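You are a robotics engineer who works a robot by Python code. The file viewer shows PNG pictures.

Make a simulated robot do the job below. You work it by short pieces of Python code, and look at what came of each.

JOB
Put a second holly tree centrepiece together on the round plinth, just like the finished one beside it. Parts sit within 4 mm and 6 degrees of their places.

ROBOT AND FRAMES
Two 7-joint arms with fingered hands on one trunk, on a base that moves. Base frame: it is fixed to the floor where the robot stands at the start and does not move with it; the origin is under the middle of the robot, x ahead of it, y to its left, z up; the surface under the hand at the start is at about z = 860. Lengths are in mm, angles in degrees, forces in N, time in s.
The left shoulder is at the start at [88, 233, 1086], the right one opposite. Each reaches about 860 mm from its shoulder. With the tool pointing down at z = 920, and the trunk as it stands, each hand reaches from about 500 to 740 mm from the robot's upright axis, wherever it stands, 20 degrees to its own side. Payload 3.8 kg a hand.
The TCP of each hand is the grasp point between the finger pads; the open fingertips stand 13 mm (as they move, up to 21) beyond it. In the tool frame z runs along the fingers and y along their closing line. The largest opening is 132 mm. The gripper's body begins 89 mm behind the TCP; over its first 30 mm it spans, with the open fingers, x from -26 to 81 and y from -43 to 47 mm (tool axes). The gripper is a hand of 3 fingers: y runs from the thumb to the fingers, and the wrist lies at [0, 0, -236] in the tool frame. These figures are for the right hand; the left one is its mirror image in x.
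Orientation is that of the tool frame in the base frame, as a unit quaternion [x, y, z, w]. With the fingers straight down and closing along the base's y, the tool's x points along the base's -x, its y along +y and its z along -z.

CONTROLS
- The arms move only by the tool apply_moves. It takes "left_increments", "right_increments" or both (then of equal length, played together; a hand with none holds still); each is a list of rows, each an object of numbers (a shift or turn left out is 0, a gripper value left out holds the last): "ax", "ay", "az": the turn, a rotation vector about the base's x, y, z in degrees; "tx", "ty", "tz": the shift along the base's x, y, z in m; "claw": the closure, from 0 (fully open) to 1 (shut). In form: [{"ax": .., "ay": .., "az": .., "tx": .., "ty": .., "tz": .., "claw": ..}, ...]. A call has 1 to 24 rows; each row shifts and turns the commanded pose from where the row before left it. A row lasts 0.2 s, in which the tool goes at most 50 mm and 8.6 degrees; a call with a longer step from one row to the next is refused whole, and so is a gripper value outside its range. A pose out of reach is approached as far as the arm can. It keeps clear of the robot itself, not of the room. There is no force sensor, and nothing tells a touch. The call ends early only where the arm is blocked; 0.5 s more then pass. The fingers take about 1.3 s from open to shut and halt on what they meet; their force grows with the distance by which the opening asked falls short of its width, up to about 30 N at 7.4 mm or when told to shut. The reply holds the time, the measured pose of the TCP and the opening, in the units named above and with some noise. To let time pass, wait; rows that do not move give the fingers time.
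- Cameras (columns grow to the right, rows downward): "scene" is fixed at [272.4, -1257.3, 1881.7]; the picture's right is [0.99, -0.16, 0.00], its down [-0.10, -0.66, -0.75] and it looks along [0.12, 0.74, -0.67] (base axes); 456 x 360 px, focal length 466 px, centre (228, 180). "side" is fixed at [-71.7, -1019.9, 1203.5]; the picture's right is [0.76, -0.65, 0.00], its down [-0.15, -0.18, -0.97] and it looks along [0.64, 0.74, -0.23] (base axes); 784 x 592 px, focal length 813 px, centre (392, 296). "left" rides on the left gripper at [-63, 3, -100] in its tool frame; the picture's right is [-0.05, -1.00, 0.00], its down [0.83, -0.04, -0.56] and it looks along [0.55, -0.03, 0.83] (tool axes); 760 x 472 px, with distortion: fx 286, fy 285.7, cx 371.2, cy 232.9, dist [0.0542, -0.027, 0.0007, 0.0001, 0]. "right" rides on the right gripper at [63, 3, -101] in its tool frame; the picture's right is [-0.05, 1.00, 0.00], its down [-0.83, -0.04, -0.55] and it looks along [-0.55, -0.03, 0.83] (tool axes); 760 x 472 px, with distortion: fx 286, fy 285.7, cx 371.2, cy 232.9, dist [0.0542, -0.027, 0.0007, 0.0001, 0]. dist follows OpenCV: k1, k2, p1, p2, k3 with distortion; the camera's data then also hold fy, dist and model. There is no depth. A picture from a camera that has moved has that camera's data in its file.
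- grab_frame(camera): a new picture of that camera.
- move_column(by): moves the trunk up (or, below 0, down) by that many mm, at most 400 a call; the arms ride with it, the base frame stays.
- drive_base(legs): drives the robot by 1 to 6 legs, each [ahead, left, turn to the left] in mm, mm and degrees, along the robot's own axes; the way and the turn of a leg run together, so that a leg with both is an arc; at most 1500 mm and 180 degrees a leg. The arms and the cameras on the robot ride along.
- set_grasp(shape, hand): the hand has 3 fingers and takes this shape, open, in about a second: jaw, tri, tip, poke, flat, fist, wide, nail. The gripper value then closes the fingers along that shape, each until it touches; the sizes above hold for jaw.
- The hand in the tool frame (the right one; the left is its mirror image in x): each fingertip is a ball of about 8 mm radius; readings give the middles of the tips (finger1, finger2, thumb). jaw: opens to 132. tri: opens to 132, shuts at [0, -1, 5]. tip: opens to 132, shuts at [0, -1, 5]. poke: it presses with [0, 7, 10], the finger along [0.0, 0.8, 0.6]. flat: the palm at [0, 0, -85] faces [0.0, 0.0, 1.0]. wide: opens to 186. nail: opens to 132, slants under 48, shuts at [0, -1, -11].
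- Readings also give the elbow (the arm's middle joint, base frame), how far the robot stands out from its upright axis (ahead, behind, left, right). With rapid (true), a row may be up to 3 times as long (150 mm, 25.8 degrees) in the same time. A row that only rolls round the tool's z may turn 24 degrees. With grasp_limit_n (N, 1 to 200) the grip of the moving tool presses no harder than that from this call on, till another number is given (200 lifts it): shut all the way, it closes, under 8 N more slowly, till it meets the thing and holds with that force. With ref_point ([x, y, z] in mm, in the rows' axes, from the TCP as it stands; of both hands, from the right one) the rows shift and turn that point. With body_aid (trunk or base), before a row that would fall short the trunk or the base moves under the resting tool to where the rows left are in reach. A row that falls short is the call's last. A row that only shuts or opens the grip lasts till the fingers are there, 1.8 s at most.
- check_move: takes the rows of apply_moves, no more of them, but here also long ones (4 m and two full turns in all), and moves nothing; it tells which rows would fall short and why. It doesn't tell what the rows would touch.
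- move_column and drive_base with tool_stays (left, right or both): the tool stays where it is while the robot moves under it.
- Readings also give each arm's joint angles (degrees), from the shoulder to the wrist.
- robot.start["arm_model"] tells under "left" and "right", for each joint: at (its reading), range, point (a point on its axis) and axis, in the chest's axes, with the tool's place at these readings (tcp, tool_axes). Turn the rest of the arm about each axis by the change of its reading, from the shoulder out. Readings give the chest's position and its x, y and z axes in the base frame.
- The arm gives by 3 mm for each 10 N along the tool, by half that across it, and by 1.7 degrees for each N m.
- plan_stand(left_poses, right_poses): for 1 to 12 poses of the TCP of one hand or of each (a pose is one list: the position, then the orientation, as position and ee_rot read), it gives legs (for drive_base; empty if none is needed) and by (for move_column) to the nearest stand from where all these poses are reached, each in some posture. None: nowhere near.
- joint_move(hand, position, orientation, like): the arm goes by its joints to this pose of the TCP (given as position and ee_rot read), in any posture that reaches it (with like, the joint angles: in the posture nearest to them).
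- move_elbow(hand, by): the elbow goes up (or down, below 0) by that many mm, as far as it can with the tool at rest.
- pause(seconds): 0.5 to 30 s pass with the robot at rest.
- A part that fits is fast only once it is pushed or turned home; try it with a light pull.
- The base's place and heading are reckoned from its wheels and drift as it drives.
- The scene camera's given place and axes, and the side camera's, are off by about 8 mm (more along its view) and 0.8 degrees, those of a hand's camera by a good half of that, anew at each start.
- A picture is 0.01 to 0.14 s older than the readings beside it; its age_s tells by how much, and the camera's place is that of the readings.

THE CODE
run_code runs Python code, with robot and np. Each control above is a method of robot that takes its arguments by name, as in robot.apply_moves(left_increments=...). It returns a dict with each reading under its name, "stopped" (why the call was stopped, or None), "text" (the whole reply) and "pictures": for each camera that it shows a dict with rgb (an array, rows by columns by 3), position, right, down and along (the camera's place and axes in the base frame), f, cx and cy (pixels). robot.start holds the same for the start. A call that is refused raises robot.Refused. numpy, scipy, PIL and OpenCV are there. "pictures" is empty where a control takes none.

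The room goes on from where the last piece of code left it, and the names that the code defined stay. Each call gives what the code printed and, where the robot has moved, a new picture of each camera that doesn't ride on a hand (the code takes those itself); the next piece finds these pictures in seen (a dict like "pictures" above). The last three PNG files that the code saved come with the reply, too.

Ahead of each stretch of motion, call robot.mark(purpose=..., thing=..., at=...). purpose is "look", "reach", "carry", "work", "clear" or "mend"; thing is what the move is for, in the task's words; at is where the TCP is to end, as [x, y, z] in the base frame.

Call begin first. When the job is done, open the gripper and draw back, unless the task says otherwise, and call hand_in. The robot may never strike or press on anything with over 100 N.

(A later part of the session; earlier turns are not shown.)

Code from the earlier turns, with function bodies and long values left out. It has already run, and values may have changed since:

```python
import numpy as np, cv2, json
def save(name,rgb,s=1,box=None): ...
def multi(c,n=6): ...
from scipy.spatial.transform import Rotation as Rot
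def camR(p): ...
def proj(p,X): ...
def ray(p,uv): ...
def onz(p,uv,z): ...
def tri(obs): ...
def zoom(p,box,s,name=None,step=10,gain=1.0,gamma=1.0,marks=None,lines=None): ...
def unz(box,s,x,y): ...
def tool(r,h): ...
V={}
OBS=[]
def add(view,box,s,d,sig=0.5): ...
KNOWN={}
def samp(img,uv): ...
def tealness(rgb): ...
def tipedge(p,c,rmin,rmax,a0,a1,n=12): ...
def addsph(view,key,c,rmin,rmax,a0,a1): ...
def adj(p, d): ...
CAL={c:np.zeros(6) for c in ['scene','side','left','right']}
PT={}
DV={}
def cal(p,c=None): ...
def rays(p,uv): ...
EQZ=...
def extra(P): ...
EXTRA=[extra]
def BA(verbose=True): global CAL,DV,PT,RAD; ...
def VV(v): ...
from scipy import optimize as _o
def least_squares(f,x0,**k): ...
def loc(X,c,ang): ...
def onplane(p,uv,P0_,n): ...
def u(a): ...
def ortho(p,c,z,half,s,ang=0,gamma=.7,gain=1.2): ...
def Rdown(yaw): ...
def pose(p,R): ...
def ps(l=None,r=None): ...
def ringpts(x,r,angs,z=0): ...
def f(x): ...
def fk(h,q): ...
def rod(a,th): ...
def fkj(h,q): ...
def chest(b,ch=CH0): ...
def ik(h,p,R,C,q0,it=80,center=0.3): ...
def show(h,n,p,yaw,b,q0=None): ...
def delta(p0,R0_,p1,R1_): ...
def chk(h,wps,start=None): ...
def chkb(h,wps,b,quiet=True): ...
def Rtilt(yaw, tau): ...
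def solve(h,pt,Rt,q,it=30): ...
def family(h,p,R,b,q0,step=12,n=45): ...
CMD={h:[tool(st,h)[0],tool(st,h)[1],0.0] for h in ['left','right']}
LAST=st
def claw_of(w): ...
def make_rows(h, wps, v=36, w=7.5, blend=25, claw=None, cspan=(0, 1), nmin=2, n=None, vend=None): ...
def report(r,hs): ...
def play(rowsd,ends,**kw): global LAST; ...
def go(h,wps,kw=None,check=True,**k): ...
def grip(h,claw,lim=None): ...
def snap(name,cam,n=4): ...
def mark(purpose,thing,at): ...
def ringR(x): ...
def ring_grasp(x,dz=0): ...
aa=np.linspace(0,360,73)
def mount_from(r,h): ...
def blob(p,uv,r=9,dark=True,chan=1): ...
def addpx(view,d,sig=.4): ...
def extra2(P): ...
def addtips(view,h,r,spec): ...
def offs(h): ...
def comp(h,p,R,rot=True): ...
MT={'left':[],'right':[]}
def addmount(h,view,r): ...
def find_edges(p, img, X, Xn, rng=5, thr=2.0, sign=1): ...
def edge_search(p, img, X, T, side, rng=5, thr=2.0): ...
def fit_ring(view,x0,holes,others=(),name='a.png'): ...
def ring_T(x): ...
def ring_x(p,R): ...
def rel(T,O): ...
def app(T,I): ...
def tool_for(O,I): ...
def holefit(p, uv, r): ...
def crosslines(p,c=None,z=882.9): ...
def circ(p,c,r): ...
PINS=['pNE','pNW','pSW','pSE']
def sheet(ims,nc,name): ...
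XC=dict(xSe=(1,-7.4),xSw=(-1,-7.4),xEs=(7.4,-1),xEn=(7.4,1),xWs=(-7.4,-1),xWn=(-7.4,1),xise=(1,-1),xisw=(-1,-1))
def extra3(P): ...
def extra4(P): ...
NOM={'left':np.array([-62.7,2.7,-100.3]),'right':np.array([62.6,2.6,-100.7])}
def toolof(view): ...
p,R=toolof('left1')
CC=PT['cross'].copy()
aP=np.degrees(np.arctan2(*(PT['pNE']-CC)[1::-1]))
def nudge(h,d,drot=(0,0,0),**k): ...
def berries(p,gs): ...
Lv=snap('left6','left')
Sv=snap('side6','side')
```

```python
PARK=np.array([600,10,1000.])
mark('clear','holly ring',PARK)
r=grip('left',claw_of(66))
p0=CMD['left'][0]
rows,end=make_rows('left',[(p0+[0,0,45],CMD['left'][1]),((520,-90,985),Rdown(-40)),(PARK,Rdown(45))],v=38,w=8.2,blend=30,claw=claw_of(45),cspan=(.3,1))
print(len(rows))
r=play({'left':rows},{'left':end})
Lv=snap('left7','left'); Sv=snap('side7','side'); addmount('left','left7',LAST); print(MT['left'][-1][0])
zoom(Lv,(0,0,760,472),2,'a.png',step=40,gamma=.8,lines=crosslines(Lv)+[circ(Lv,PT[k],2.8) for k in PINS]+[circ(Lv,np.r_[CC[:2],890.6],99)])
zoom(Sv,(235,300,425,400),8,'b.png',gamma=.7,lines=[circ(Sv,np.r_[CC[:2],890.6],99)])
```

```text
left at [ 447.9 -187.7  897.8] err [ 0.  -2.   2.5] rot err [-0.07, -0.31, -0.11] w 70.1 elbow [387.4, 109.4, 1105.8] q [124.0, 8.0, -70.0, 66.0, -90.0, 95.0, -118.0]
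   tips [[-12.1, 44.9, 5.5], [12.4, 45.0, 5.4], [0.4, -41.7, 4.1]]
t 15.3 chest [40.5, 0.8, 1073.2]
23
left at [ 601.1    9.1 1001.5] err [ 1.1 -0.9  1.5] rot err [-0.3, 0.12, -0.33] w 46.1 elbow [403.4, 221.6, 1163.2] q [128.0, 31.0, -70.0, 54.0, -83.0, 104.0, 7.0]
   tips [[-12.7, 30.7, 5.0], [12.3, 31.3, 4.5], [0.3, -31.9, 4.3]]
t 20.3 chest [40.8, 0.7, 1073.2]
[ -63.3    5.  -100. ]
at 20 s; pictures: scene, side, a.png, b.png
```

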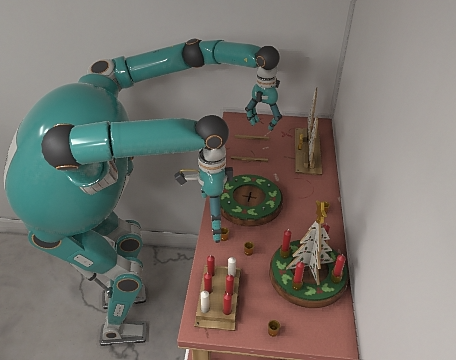

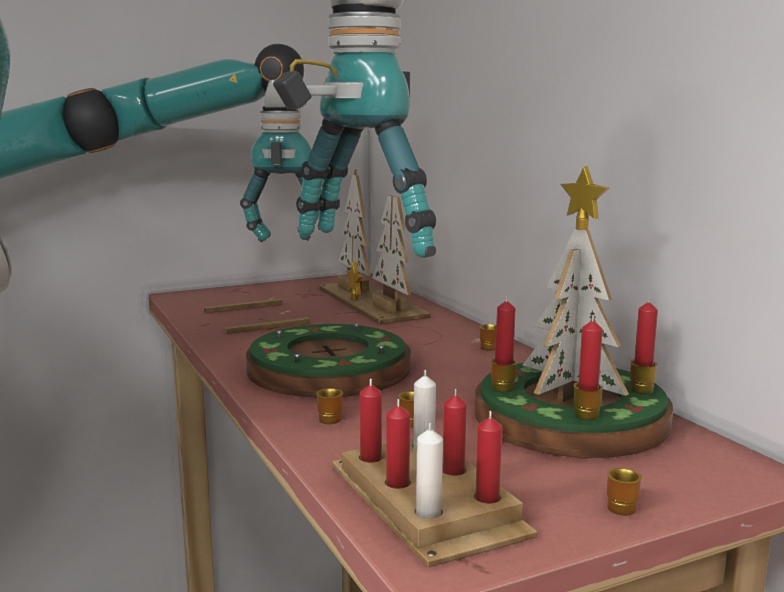

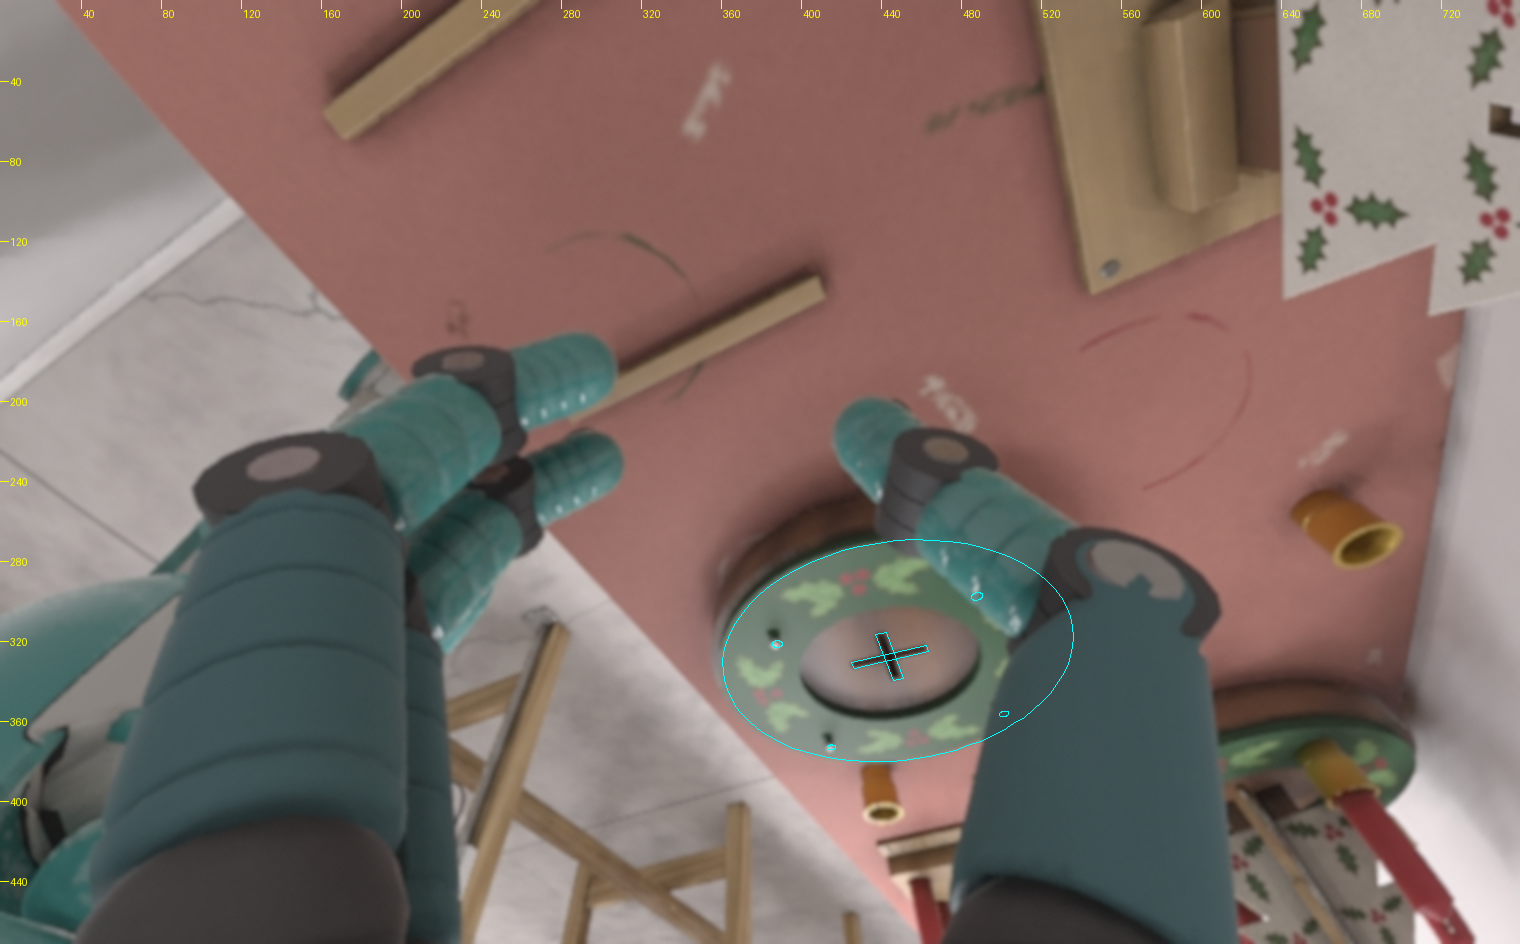

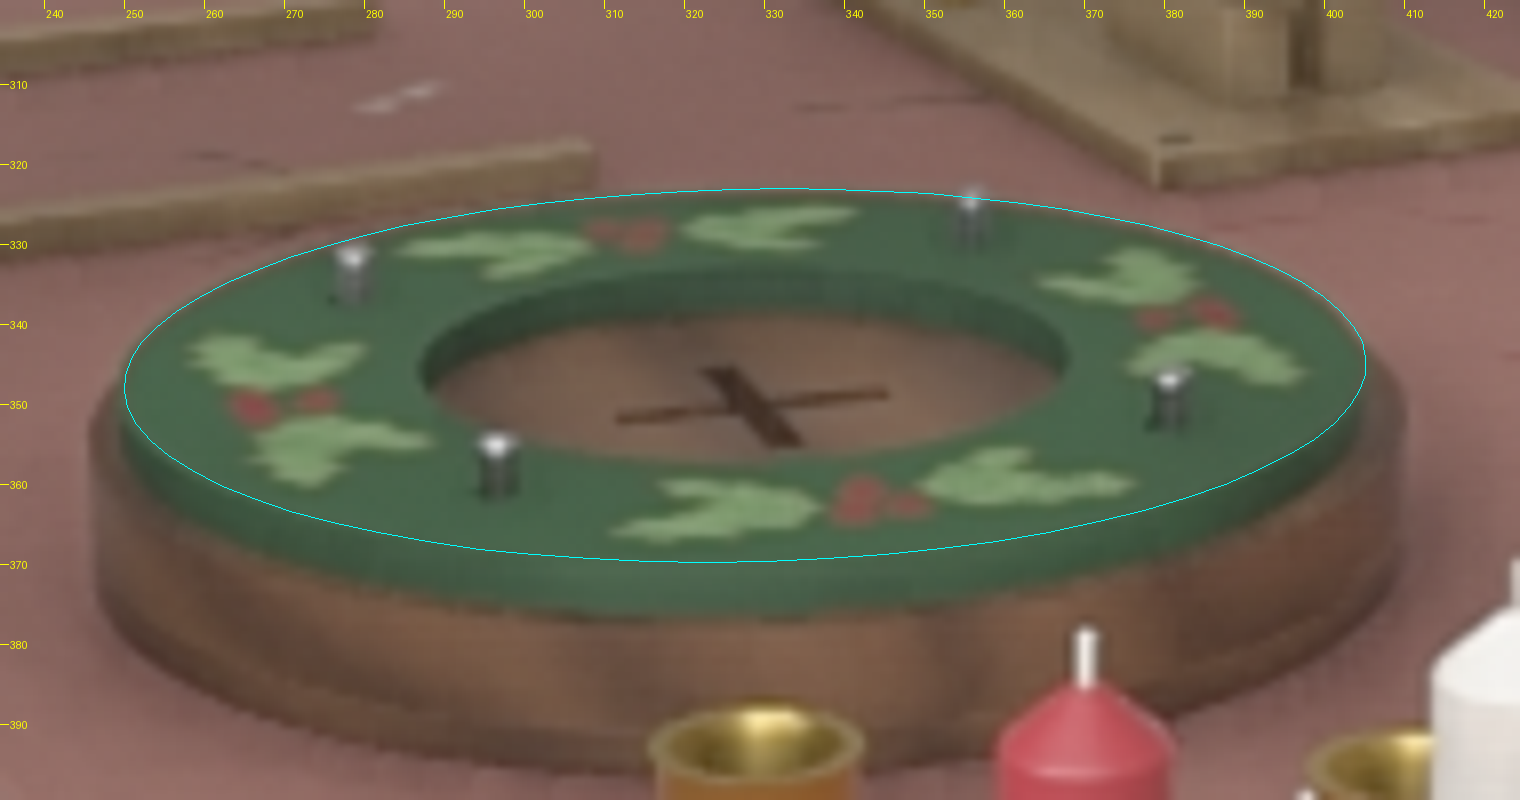

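```python
def meas(h):
    p=robot.grab_frame(camera=h)['pictures'][h]; p=dict(p); p['cam']=h
    U,_,Vt=np.linalg.svd(camR(p)); p['right'],p['down'],p['along']=U@Vt
    V['_m']=p; o=toolof('_m'); del V['_m']; return o
def offs(h):
    p,R=meas(h); return p-CMD[h][0], R*CMD[h][1].inv()
ZT=858.2
def cup_grasp(c,R,dz=0):
    if not isinstance(R,Rot): R=Rdown(R)
    return np.array([c[0],c[1],ZT+21+dz])-R.apply([0,1.9,4.5]),R
YAW=45
pg,Rg=cup_grasp(PT['cup1'],YAW)
mark('reach','candle cup',pg)
r=go('right',[(pg+[0,-8,75],Rdown(42)),(pg+[0,0,45],Rg)],v=32,claw=claw_of(46))
Rv=snap('right8','right'); Sv=snap('side8','side'); addmount('right','right8',LAST); print(MT['right'][-1][0],offs('right')[0])
def cuplines(p,c,ax=(0,0,1)):
    ax=np.array(ax,float); ax/=np.linalg.norm(ax); e1=np.cross([0,1,0],ax); e1/=np.linalg.norm(e1); e2=np.cross(ax,e1); a=np.radians(aa)
    C=np.cos(a)[:,None]*e1+np.sin(a)[:,None]*e2
    return [proj(p,np.asarray(c)+r_*C+z*ax) for r_,z in [(14.1,0),(11.5,-31.5)]]
zoom(Rv,(0,0,760,472),2,'a.png',step=40,gamma=.8,lines=crosslines(Rv)+[circ(Rv,PT[k],2.8) for k in PINS]+cuplines(Rv,PT['cup1'])+cuplines(Rv,PT['cup2']))
c=proj(Rv,PT['cup1']-[0,0,10])[0].astype(int); zoom(Rv,(c[0]-50,c[1]-50,c[0]+50,c[1]+50),9,'b.png',gamma=.7,lines=cuplines(Rv,PT['cup1']))
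```

```text
right at [ 417.4 -357.4  928. ] err [ 0.6 -2.9 -0.7] rot err [0.15, -0.06, 0.03] w 45.1 elbow [164.8, -484.0, 1251.9] q [10.0, 130.0, 13.0, 114.0, -58.0, 70.0, 77.0]
   tips [[11.9, 28.2, 5.4], [-12.0, 28.4, 4.5], [-0.2, -31.6, 2.4]]
t 22.6 chest [41.9, -0.3, 1075.1]
[  62.     3.5 -100.8] [ 0.3 -2.  -0.7]
at 23 s; pictures: scene, side, a.png, b.png
```

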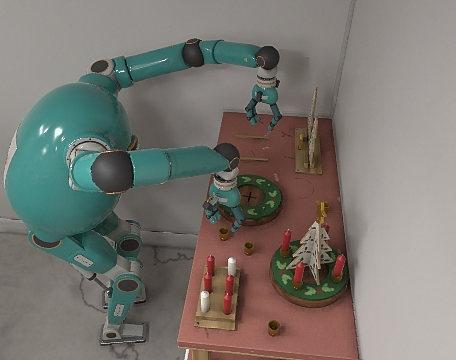

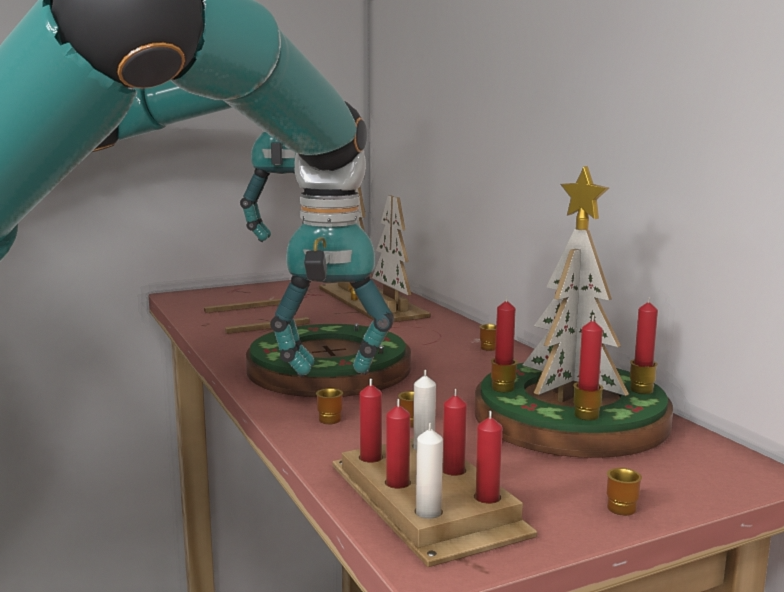

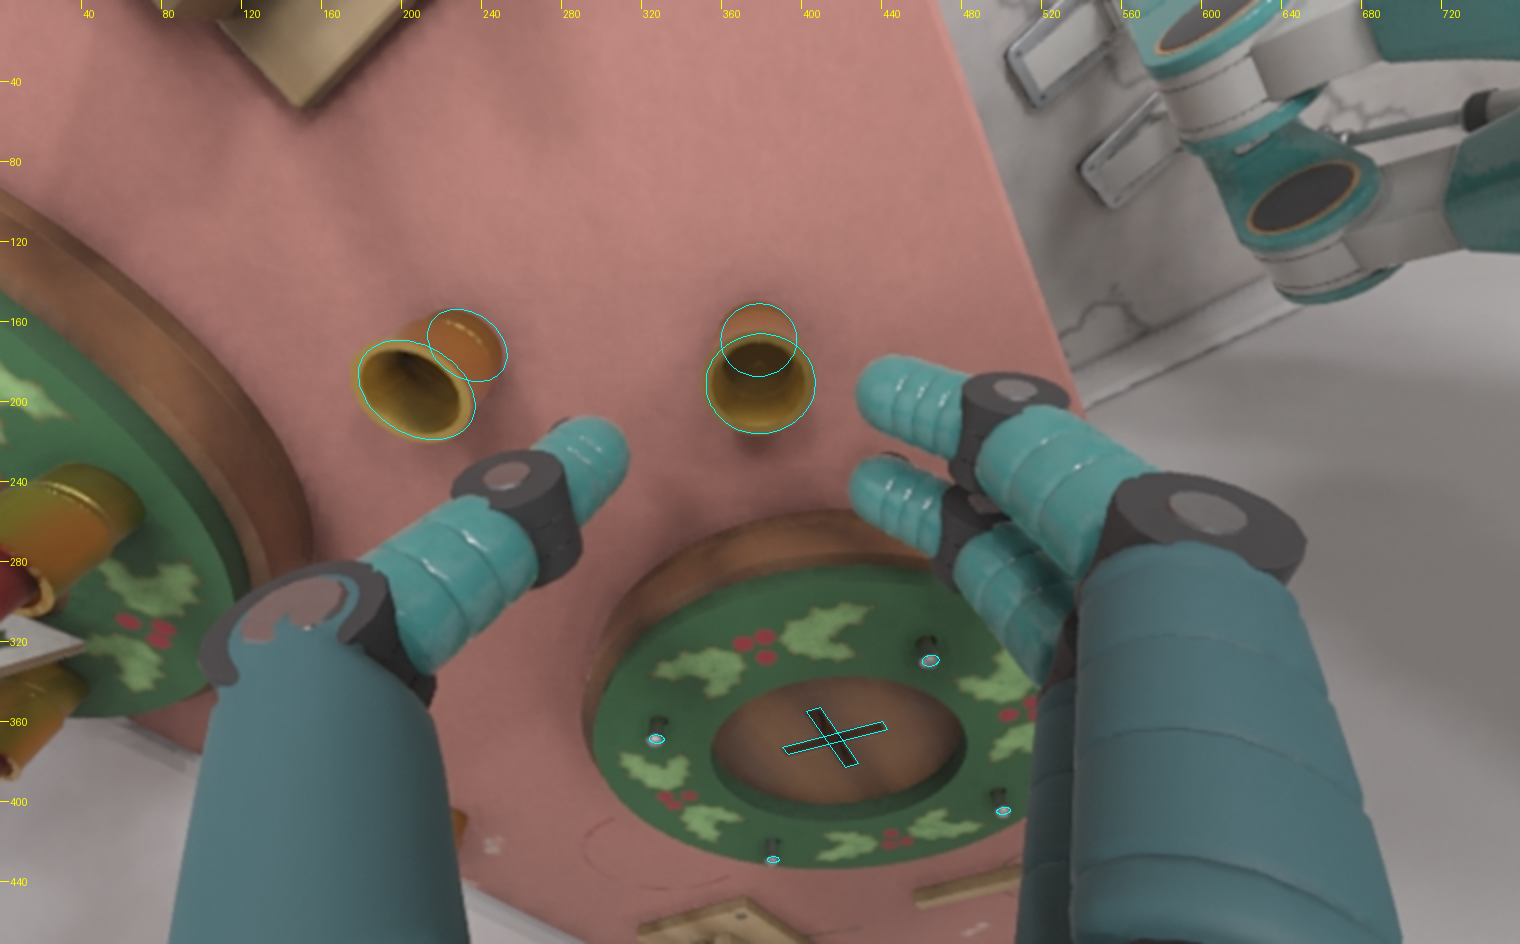

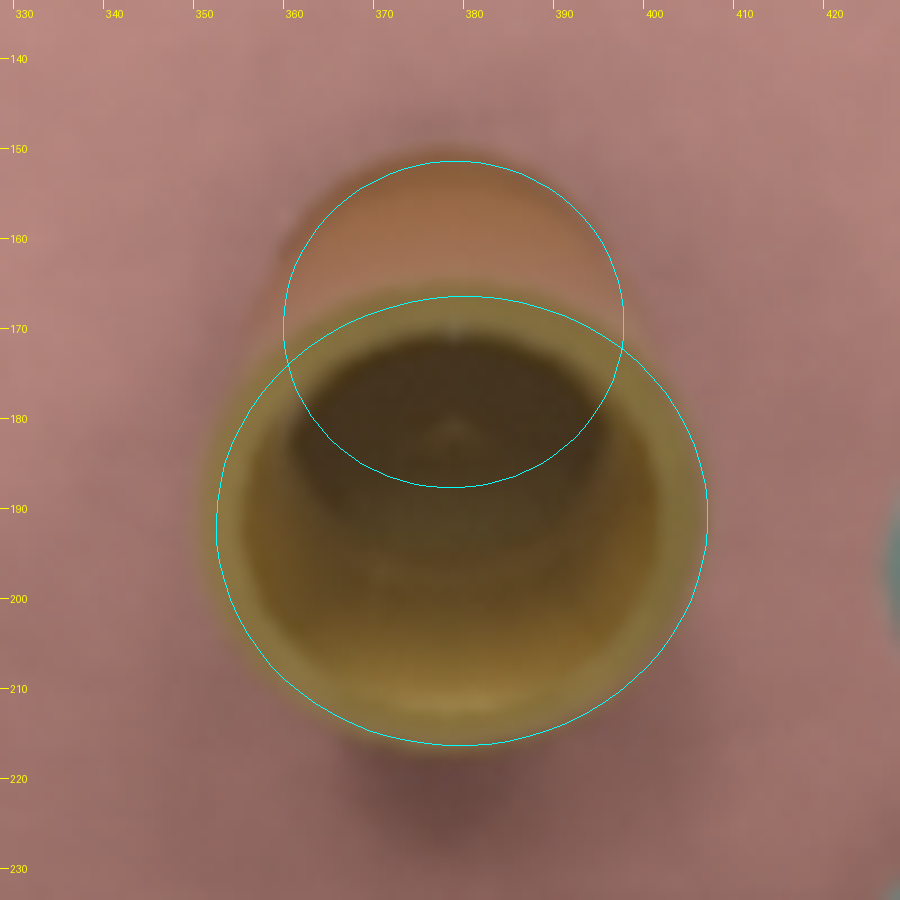

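```python
def chk(h,wps):
    p,R=CMD[h][:2]; rows=[]
    for p1,R1 in wps:
        if not isinstance(R1,Rot): R1=Rdown(R1)
        rows.append(delta(p,R,p1,R1)); p,R=np.asarray(p1,float),R1
    o=robot.check_move(**{h+'_increments':rows}); print(h,o['text'].split('\n')[0]); return o
for k in PINS:
    chk('right',[(pg,45),(pg+[0,0,50],45),(PT[k]+[0,0,40],45),(PT[k]+[0,0,15],45)])
ims=[]
for v,keys in [('right8',PINS+['cross','cup2','ts1']),('left7',['pNW','pSW','cross','cup3','cup1','ts1','tEn'])]:
    for k in keys:
        p=VV(v); c=proj(p,PT[k])[0]; i=np.round(c).astype(int); hw=35 if k.startswith('cup') else 14
        ims.append(zoom(p,(i[0]-hw,i[1]-hw,i[0]+hw,i[1]+hw),280//(2*hw),gamma=.7,marks=[c],step=10)); print(v,k,c,i-hw,280//(2*hw))
sheet(ims,5,'a.png')
```

```text
right right hand would fall short: row 3, 4 (row 3: joint 2 at its end (1 is at the shoulder); short by 72.0 mm and 0.0 degrees; another posture of the arm reaches the last pose; with body_aid the robot looks for a place from which the rows are in reach)
right right hand would fall short: row 3, 4 (row 3: joint 2 at its end (1 is at the shoulder); short by 33.0 mm and 0.0 degrees; another posture of the arm reaches the last pose; with body_aid the robot looks for a place from which the rows are in reach)
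right every row is in reach
right every row is in reach
right8 pNE [386.1 429.3] [372 415] 10
right8 pNW [501.3 405. ] [487 391] 10
right8 pSW [464.8 329.9] [451 316] 10
right8 pSE [327.9 369.1] [314 355] 10
right8 cross [416.3 368.4] [402 354] 10
right8 cup2 [208.5 195.9] [173 161] 4
right8 ts1 [371.  457.3] [357 443] 10
left7 pNW [388.2 321.5] [374 308] 10
left7 pSW [415.3 373.2] [401 359] 10
left7 cross [444.3 327.9] [430 314] 10
left7 cup3 [681.3 274.3] [646 239] 4
left7 cup1 [441.9 406.2] [407 371] 4
left7 ts1 [556.2 131.1] [542 117] 10
left7 tEn [408.7 137.9] [395 124] 10
at 23 s; pictures: scene, side, a.png
```

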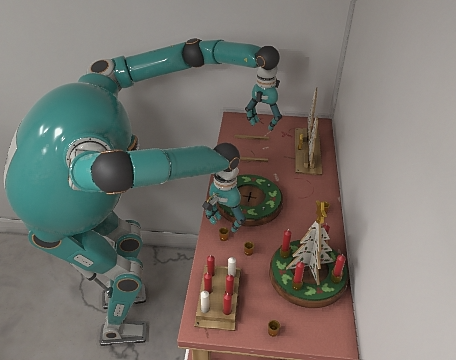

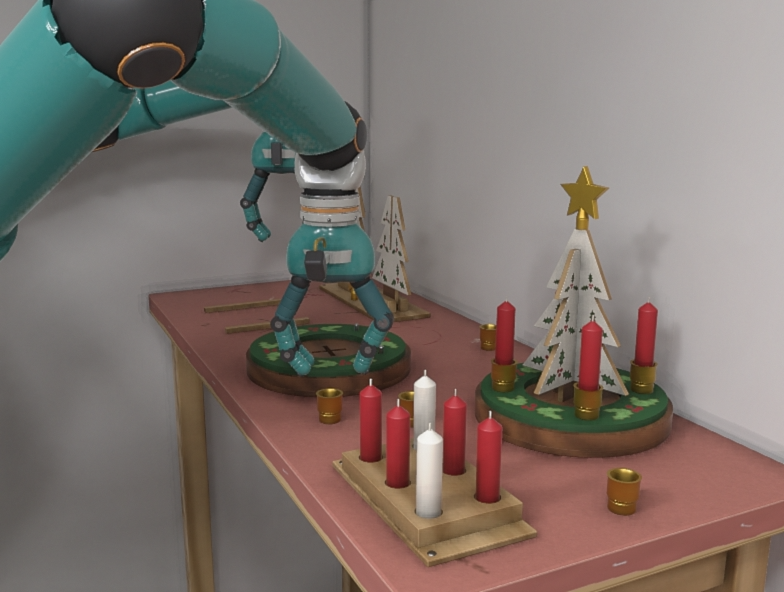

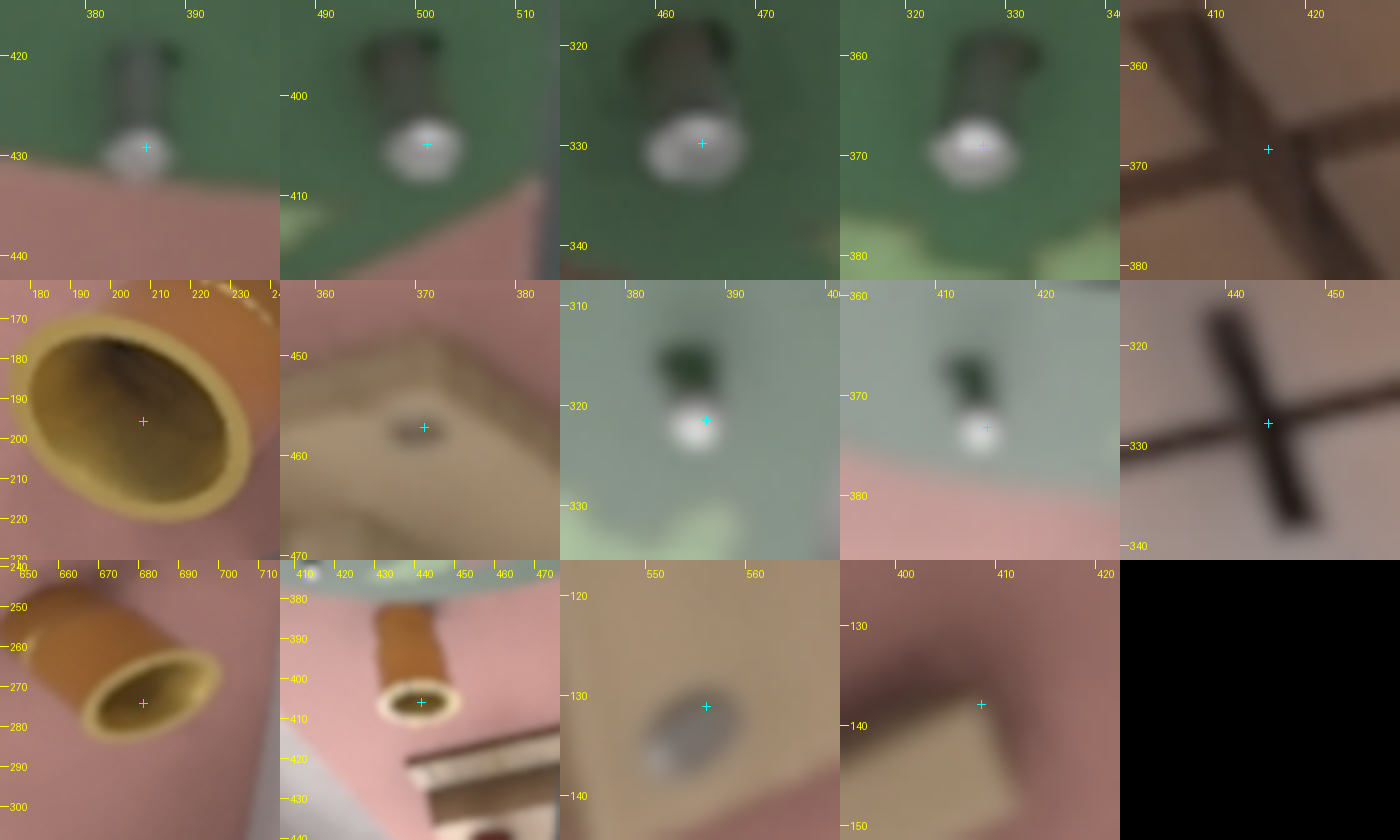

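```python
def addz(view,k,o,s,xy,sig=.5): OBS.append((view,k,np.array(unz(o,s,*xy)),sig))
addz('right8','pNE',(372,415),10,(139,155)); addz('right8','pNW',(487,391),10,(144,152)); addz('right8','pSW',(451,316),10,(135,150)); addz('right8','pSE',(314,355),10,(134,153))
addz('right8','cross',(402,354),10,(146,156)); addz('right8','cup2',(173,161),4,(131,138)); addz('right8','ts1',(357,443),10,(137,152))
addz('right8','cup1',(329,134),9,(452,518))
addz('left7','pNW',(374,308),10,(135,146)); addz('left7','pSW',(401,359),10,(140,154)); addz('left7','cross',(430,314),10,(141,145)); addz('left7','cup3',(646,239),4,(151,137)); addz('left7','cup1',(407,371),4,(138,143)); addz('left7','ts1',(542,117),10,(133,174)); addz('left7','tEn',(395,124),10,(138,138),.7); addz('left7','tEs',(395,124),10,(183,246),.7)
def addtips(view,h,r,spec):
    p,R=toolof(view); m=[]
    for i,a in spec.items():
        k=f'{h}{i}_{view}'; KNOWN[k]=p+R.apply(r[h+'_fingertips'][i])
        c=proj(VV(view),KNOWN[k])[0]; m+=list(addsph(view,k,c,*a))
    return m
m=addtips('right8','right',LAST,{0:(10,30,150,275),1:(8,26,150,250),2:(10,30,280,400)})
BA(False)
for c in CAL: print(c,CAL[c].round(2).tolist())
print({v:d.round(2).tolist() for v,d in DV.items()})
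for k in PINS+['cross','cup1','cup2','cup3','cup4','R1','R2','R3','R4','ts1']: print(k,PT[k])
CC=PT['cross'].copy(); aP=np.degrees(np.arctan2(*(PT['pNE']-CC)[1::-1])); ZT=PT['cup1'][2]-31.5; ZR=CC[2]+8
pg,Rg=cup_grasp(PT['cup1'],YAW)
r=go('right',[comp('right',pg,Rg)],v=20)
e=meas('right')[0]-pg; print('err',e)
if np.linalg.norm(e)<3: r=grip('right',1.0,lim=20)
Rv=snap('right9','right'); Sv=snap('side9','side')
zoom(Rv,(260,130,500,320),6,'a.png',gamma=.7,lines=cuplines(Rv,PT['cup1']),marks=m)
zoom(Sv,(280,350,380,430),10,'b.png',gamma=.7)
```

```text
scene [6.58, -6.21, -3.9, 0.42, 0.27, -0.57]
side [0.94, 0.25, -4.5, -0.45, -0.04, -0.3]
left [3.38, 1.83, -1.8, -0.24, -0.09, -0.29]
right [0.28, -2.13, 3.44, 0.14, -0.09, -0.71]
{'left0': [-0.14, 0.09, -0.83, -0.04, 0.0, 0.11], 'right0': [-0.01, -0.13, -0.34, -0.01, -0.03, -0.01], 'left1': [0.18, -0.1, -0.05, 0.03, 0.0, -0.01], 'left2': [-1.17, -0.44, 0.03, 0.0, -0.05, -0.06], 'left3': [0.15, -0.04, 0.05, 0.04, 0.02, -0.01], 'left4': [0.33, 0.52, 0.29, -0.08, -0.04, 0.01], 'left7': [0.23, 0.03, 0.27, 0.02, 0.06, -0.06], 'right8': [0.01, 0.1, 0.37, 0.02, 0.03, -0.03]}
pNE [ 585.6 -185.   899.2]
pNW [ 486.6 -146.2  899.3]
pSW [ 447.9 -245.1  899.2]
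pSE [ 546.9 -283.9  899.2]
cross [ 516.7 -215.   883.2]
cup1 [ 415.6 -353.6  890.1]
cup2 [ 477.6 -417.3  890.1]
cup3 [ 739.9 -288.1  890.1]
cup4 [ 491.1 -672.7  890.1]
R1 [ 361.6 -490.6  956.5]
R2 [ 347.5 -543.9  956.5]
R3 [ 400.8 -558.1  956.6]
R4 [ 387.  -611.5  956.5]
ts1 [709.5 -91.2 867.1]
right at [ 417.8 -353.9  884.9] err [ 1.1 -0.9  0.1] rot err [0.19, 0.18, -0.25] w 45.0 elbow [179.4, -476.5, 1251.7] q [2.0, 132.0, 14.0, 116.0, -60.0, 61.0, 78.0]
   tips [[11.4, 31.4, 4.9], [-12.1, 30.7, 4.8], [0.2, -32.3, 4.5]]
t 23.8 chest [41.8, -0.3, 1075.1]
err [0.3 0.6 0.7]
right at [ 417.8 -353.9  885. ] err [ 1.1 -0.9  0.2] rot err [0.19, 0.18, -0.25] w 18.7 elbow [179.4, -476.5, 1251.7] q [2.0, 132.0, 14.0, 116.0, -60.0, 61.0, 78.0]
   tips [[11.7, 17.6, 4.5], [-11.9, 16.8, 5.1], [0.3, -18.5, 4.1]]
t 25.3 chest [41.9, -0.3, 1075.1]
at 25 s; pictures: scene, side, a.png, b.png
```

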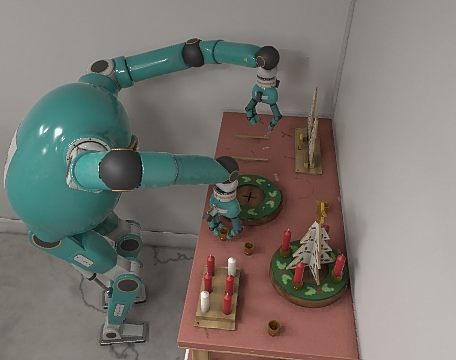

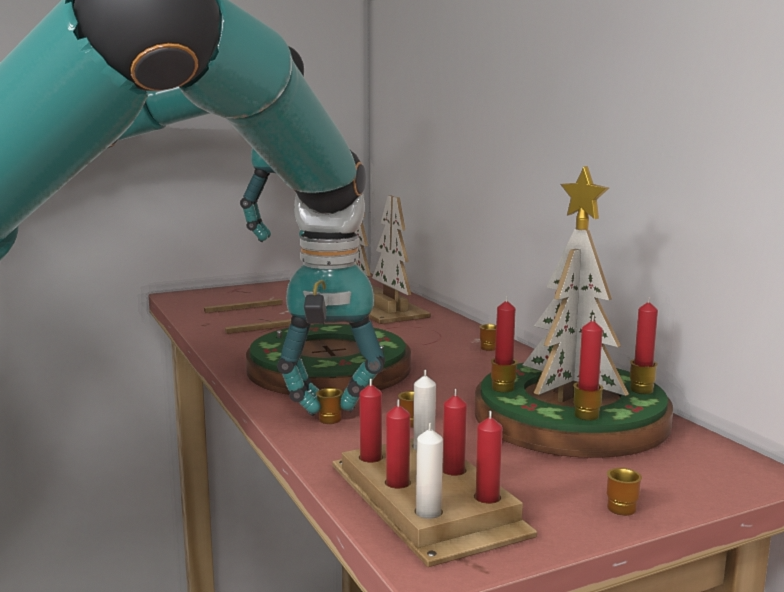

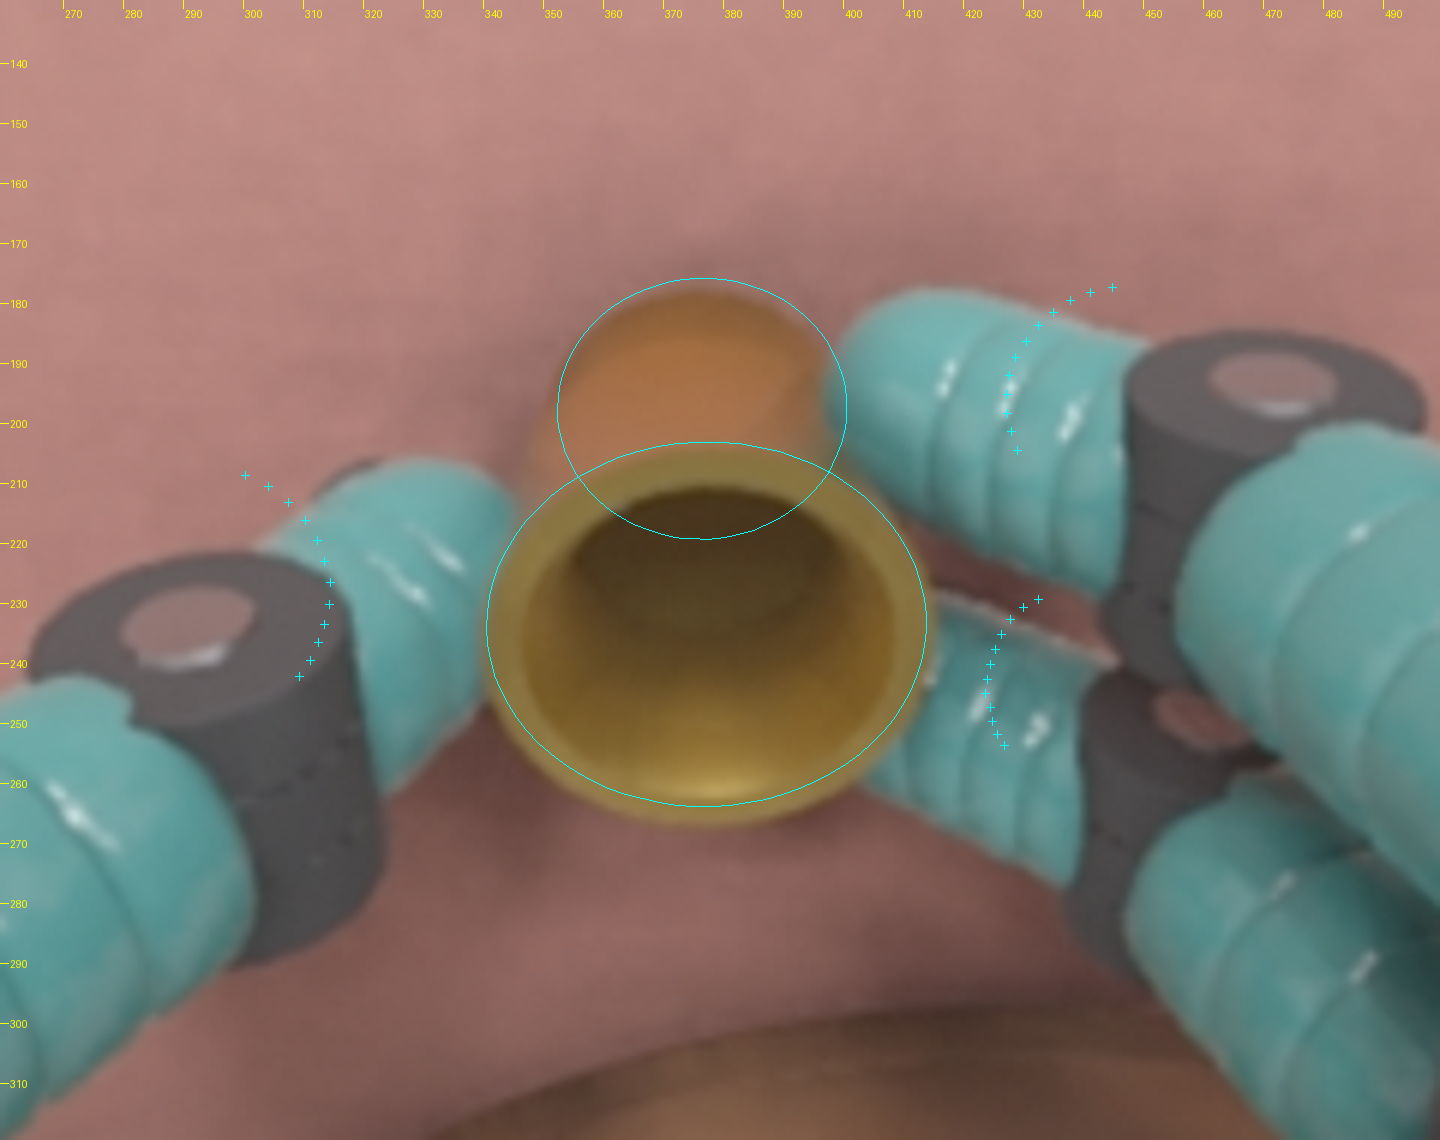

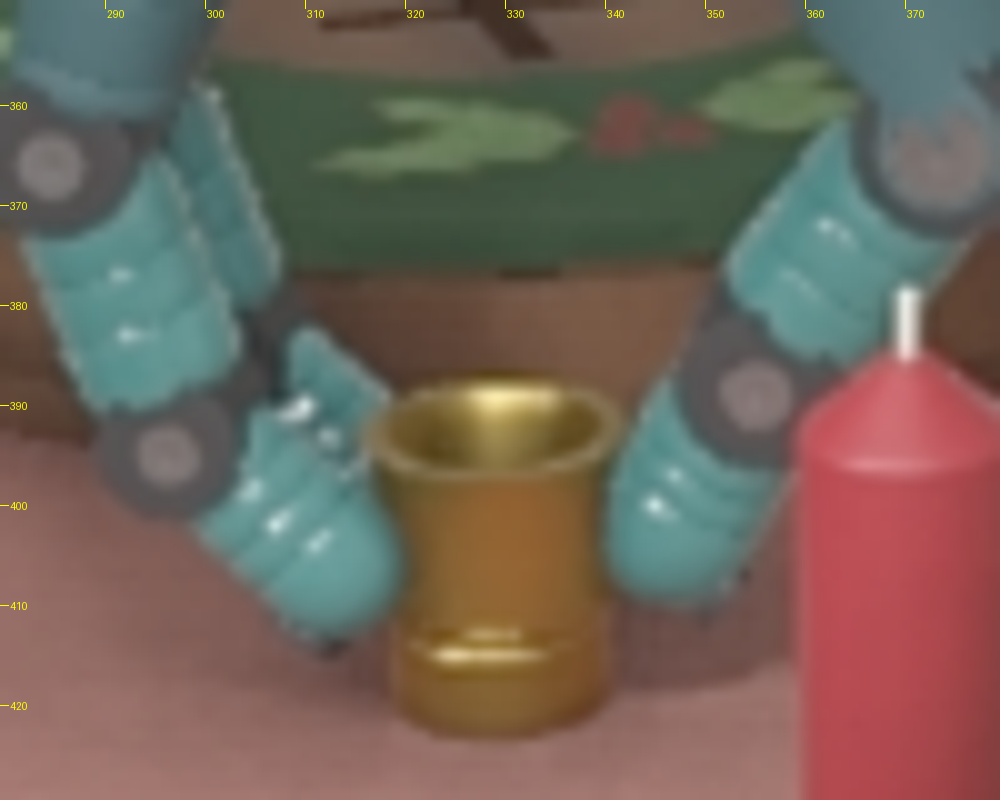

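```python
def cyl_pts(c,ax,r_,z,an):
    ax=np.array(ax,float); ax/=np.linalg.norm(ax); e1=np.cross([0,1,0],ax); e1/=np.linalg.norm(e1); e2=np.cross(ax,e1); a=np.radians(an)
    C=np.cos(a)[:,None]*e1+np.sin(a)[:,None]*e2; T=-np.sin(a)[:,None]*e1+np.cos(a)[:,None]*e2
    return np.asarray(c)+r_*C+z*ax,C,T
CUPR=[14.6,12.0,11.6]
def fit_cup(view,c0,ax0=(0,0,1),zsig=.5,tsig=3,name=None,foot=True,rngs=(7,4,2.5)):
    p=VV(view); rgb=p['rgb']; Y=rgb[...,1]-rgb[...,2]; Lm=rgb.mean(2); ax0=np.array(ax0,float)/ax0[2]
    x=np.r_[c0,ax0[:2],CUPR]; an=np.arange(0,360,6.)
    for rng in rngs:
        E=[]; ax=[x[3],x[4],1]
        X,C,T=cyl_pts(x[:3],ax,x[5],0,an); tc=p['position']-x[:3]; tc[2]=0; tc/=np.linalg.norm(tc); near=C@tc
        e,n,ok,_=edge_search(p,Y,X,T,C,rng,3); ok&=near<0.45; E.append((5,0,an[ok],e[ok],n[ok]))
        X,C,T=cyl_pts(x[:3],ax,x[6],0,an)
        e,n,ok,_=edge_search(p,Lm,X,T,-C,rng,3); ok&=near>-0.3; E.append((6,0,an[ok],e[ok],n[ok]))
        if foot:
            X,C,T=cyl_pts(x[:3],ax,x[7],-31.5,an)
            e,n,ok,_=edge_search(p,Y,X,T,C,rng,3); ok&=near>0.55; E.append((7,-31.5,an[ok],e[ok],n[ok]))
        def f(y):
            r=[]
            for i,z,a,e,n in E:
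                if len(a): r+=list(((proj(p,cyl_pts(y[:3],[y[3],y[4],1],y[i],z,a)[0])-e)*n).sum(1)/.6)
            return np.array(r+[(y[2]-c0[2])/zsig]+list(np.degrees(y[3:5]-ax0[:2])/tsig)+list((y[5:]-CUPR)/[.3,.3,.1]))
        s=_o.least_squares(f,x,loss='soft_l1'); x=s.x
    ax=np.array([x[3],x[4],1]); ax/=np.linalg.norm(ax)
    print('cup rim',x[:3].round(2).tolist(),'tilt',np.degrees(x[3:5]).round(1),'r',x[5:].round(2).tolist(),'n',[len(e[2]) for e in E],'rms',np.sqrt((s.fun**2).mean()).round(2))
    if name:
        c=proj(p,x[:3]-12*ax)[0].astype(int)
        zoom(p,(c[0]-65,c[1]-60,c[0]+65,c[1]+60),7,name,gamma=.7,lines=[proj(p,cyl_pts(x[:3],ax,x[i],z,aa)[0]) for i,z in [(5,0),(6,0),(7,-31.5)]],marks=np.vstack([e[3] for e in E]))
    return x[:3],ax
c,ax=fit_cup('right9',PT['cup1'],name='a.png')
def inhand(view,c,ax):
    p,R=toolof(view); return R.inv().apply(c-p),R.inv().apply(ax)
CI=inhand('right9',c,ax); print(CI)
def upright(R,axt):
    a=R.apply(axt); v=np.cross(a,[0,0,1]); n=np.linalg.norm(v)
    return Rot.from_rotvec(v/max(n,1e-9)*np.arcsin(min(n,1)))*R
def place_pose(I,L,bottom,R,gain=1.0):
    R1=upright(R,I[1]); R1=Rot.from_rotvec(gain*(R1*R.inv()).as_rotvec())*R
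    return np.asarray(bottom,float)-R1.apply(I[0]-L*I[1]),R1
pin=PT['pSW']
ph,Rh=place_pose(CI,31.5,pin+[0,0,6],Rdown(YAW),.7); print(ph)
```

```text
cup rim [416.18, -352.91, 890.45] tilt [-0.7  0.8] r [14.55, 12.01, 11.66] n [39, 36, 19] rms 0.42
(array([-0.2,  1.9, -5.5]), array([-0.,  0., -1.]))
[ 448.9 -246.3  931.2]
at 25 s; pictures: a.png
```

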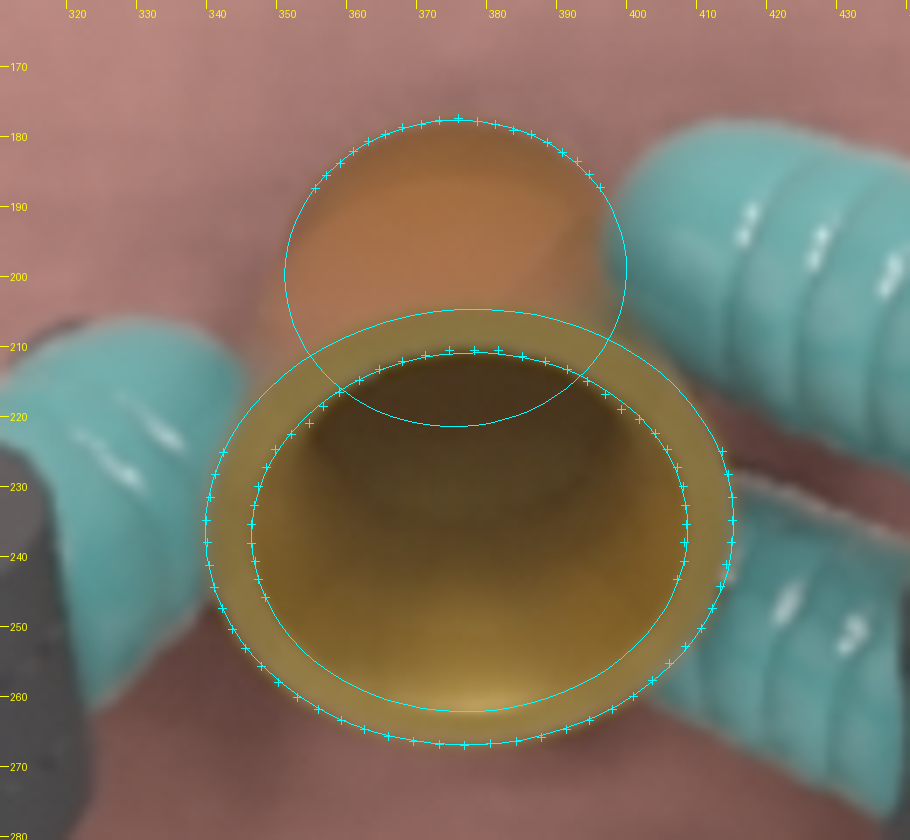

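```python
mark('carry','candle cup',ph-[0,0,14])
p0=CMD['right'][0]
r=go('right',[(p0+[2,4,58],CMD['right'][1]),(ph+[-3,-8,14],Rh),(ph,Rh)],v=30,blend=25)
def look_cup(tag,pin,I):
    Rv=snap('right'+tag,'right'); Sv=snap('side'+tag,'side'); Lv=snap('left'+tag,'left')
    p,R=toolof('right'+tag); c=p+R.apply(I[0]); ax=R.apply(I[1])
    c,ax=fit_cup('right'+tag,c,ax,tsig=1.5,foot=False,rngs=(4,2.5)); b=c-31.5*ax
    print('bottom - pin top',(b-pin).round(2).tolist(),'in hand',inhand('right'+tag,c,ax)[0])
    def L(p): return [proj(p,cyl_pts(c,ax,r_,z,aa)[0]) for r_,z in [(14.55,0),(11.65,-31.5)]]+[circ(p,PT[k],2.8) for k in PINS]+crosslines(p,z=CC[2])
    zoom(Rv,(200,90,620,400),3,'a.png',gamma=.7,step=20,lines=L(Rv))
    ims=[]
    for p_,hw in [(Sv,28),(Lv,28)]:
        i=proj(p_,pin+[0,0,12])[0].astype(int); ims.append(zoom(p_,(i[0]-hw,i[1]-hw,i[0]+hw,i[1]+hw),12,gamma=.7,lines=L(p_)))
    sheet(ims,2,'b.png'); return b,c,ax
b,c,ax=look_cup('10',pin,CI)
```

```text
right at [ 449.5 -247.5  931. ] err [ 0.6 -1.2 -0.2] rot err [-0.29, 0.08, 0.03] w 18.7 elbow [234.8, -430.5, 1261.3] q [-16.0, 141.0, 44.0, 109.0, -55.0, 69.0, 90.0]
   tips [[11.9, 17.7, 4.9], [-11.9, 16.8, 5.1], [-0.3, -17.6, 3.3]]
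t 27.3 chest [42.0, -0.3, 1074.7]
cup rim [447.7, -244.63, 936.46] tilt [-0.5  0.5] r [14.62, 12.05, 11.6] n [39, 36] rms 0.52
bottom - pin top [0.11, 0.17, 5.73] in hand [-0.6  2.  -5.5]
at 27 s; pictures: scene, side, a.png, b.png
```

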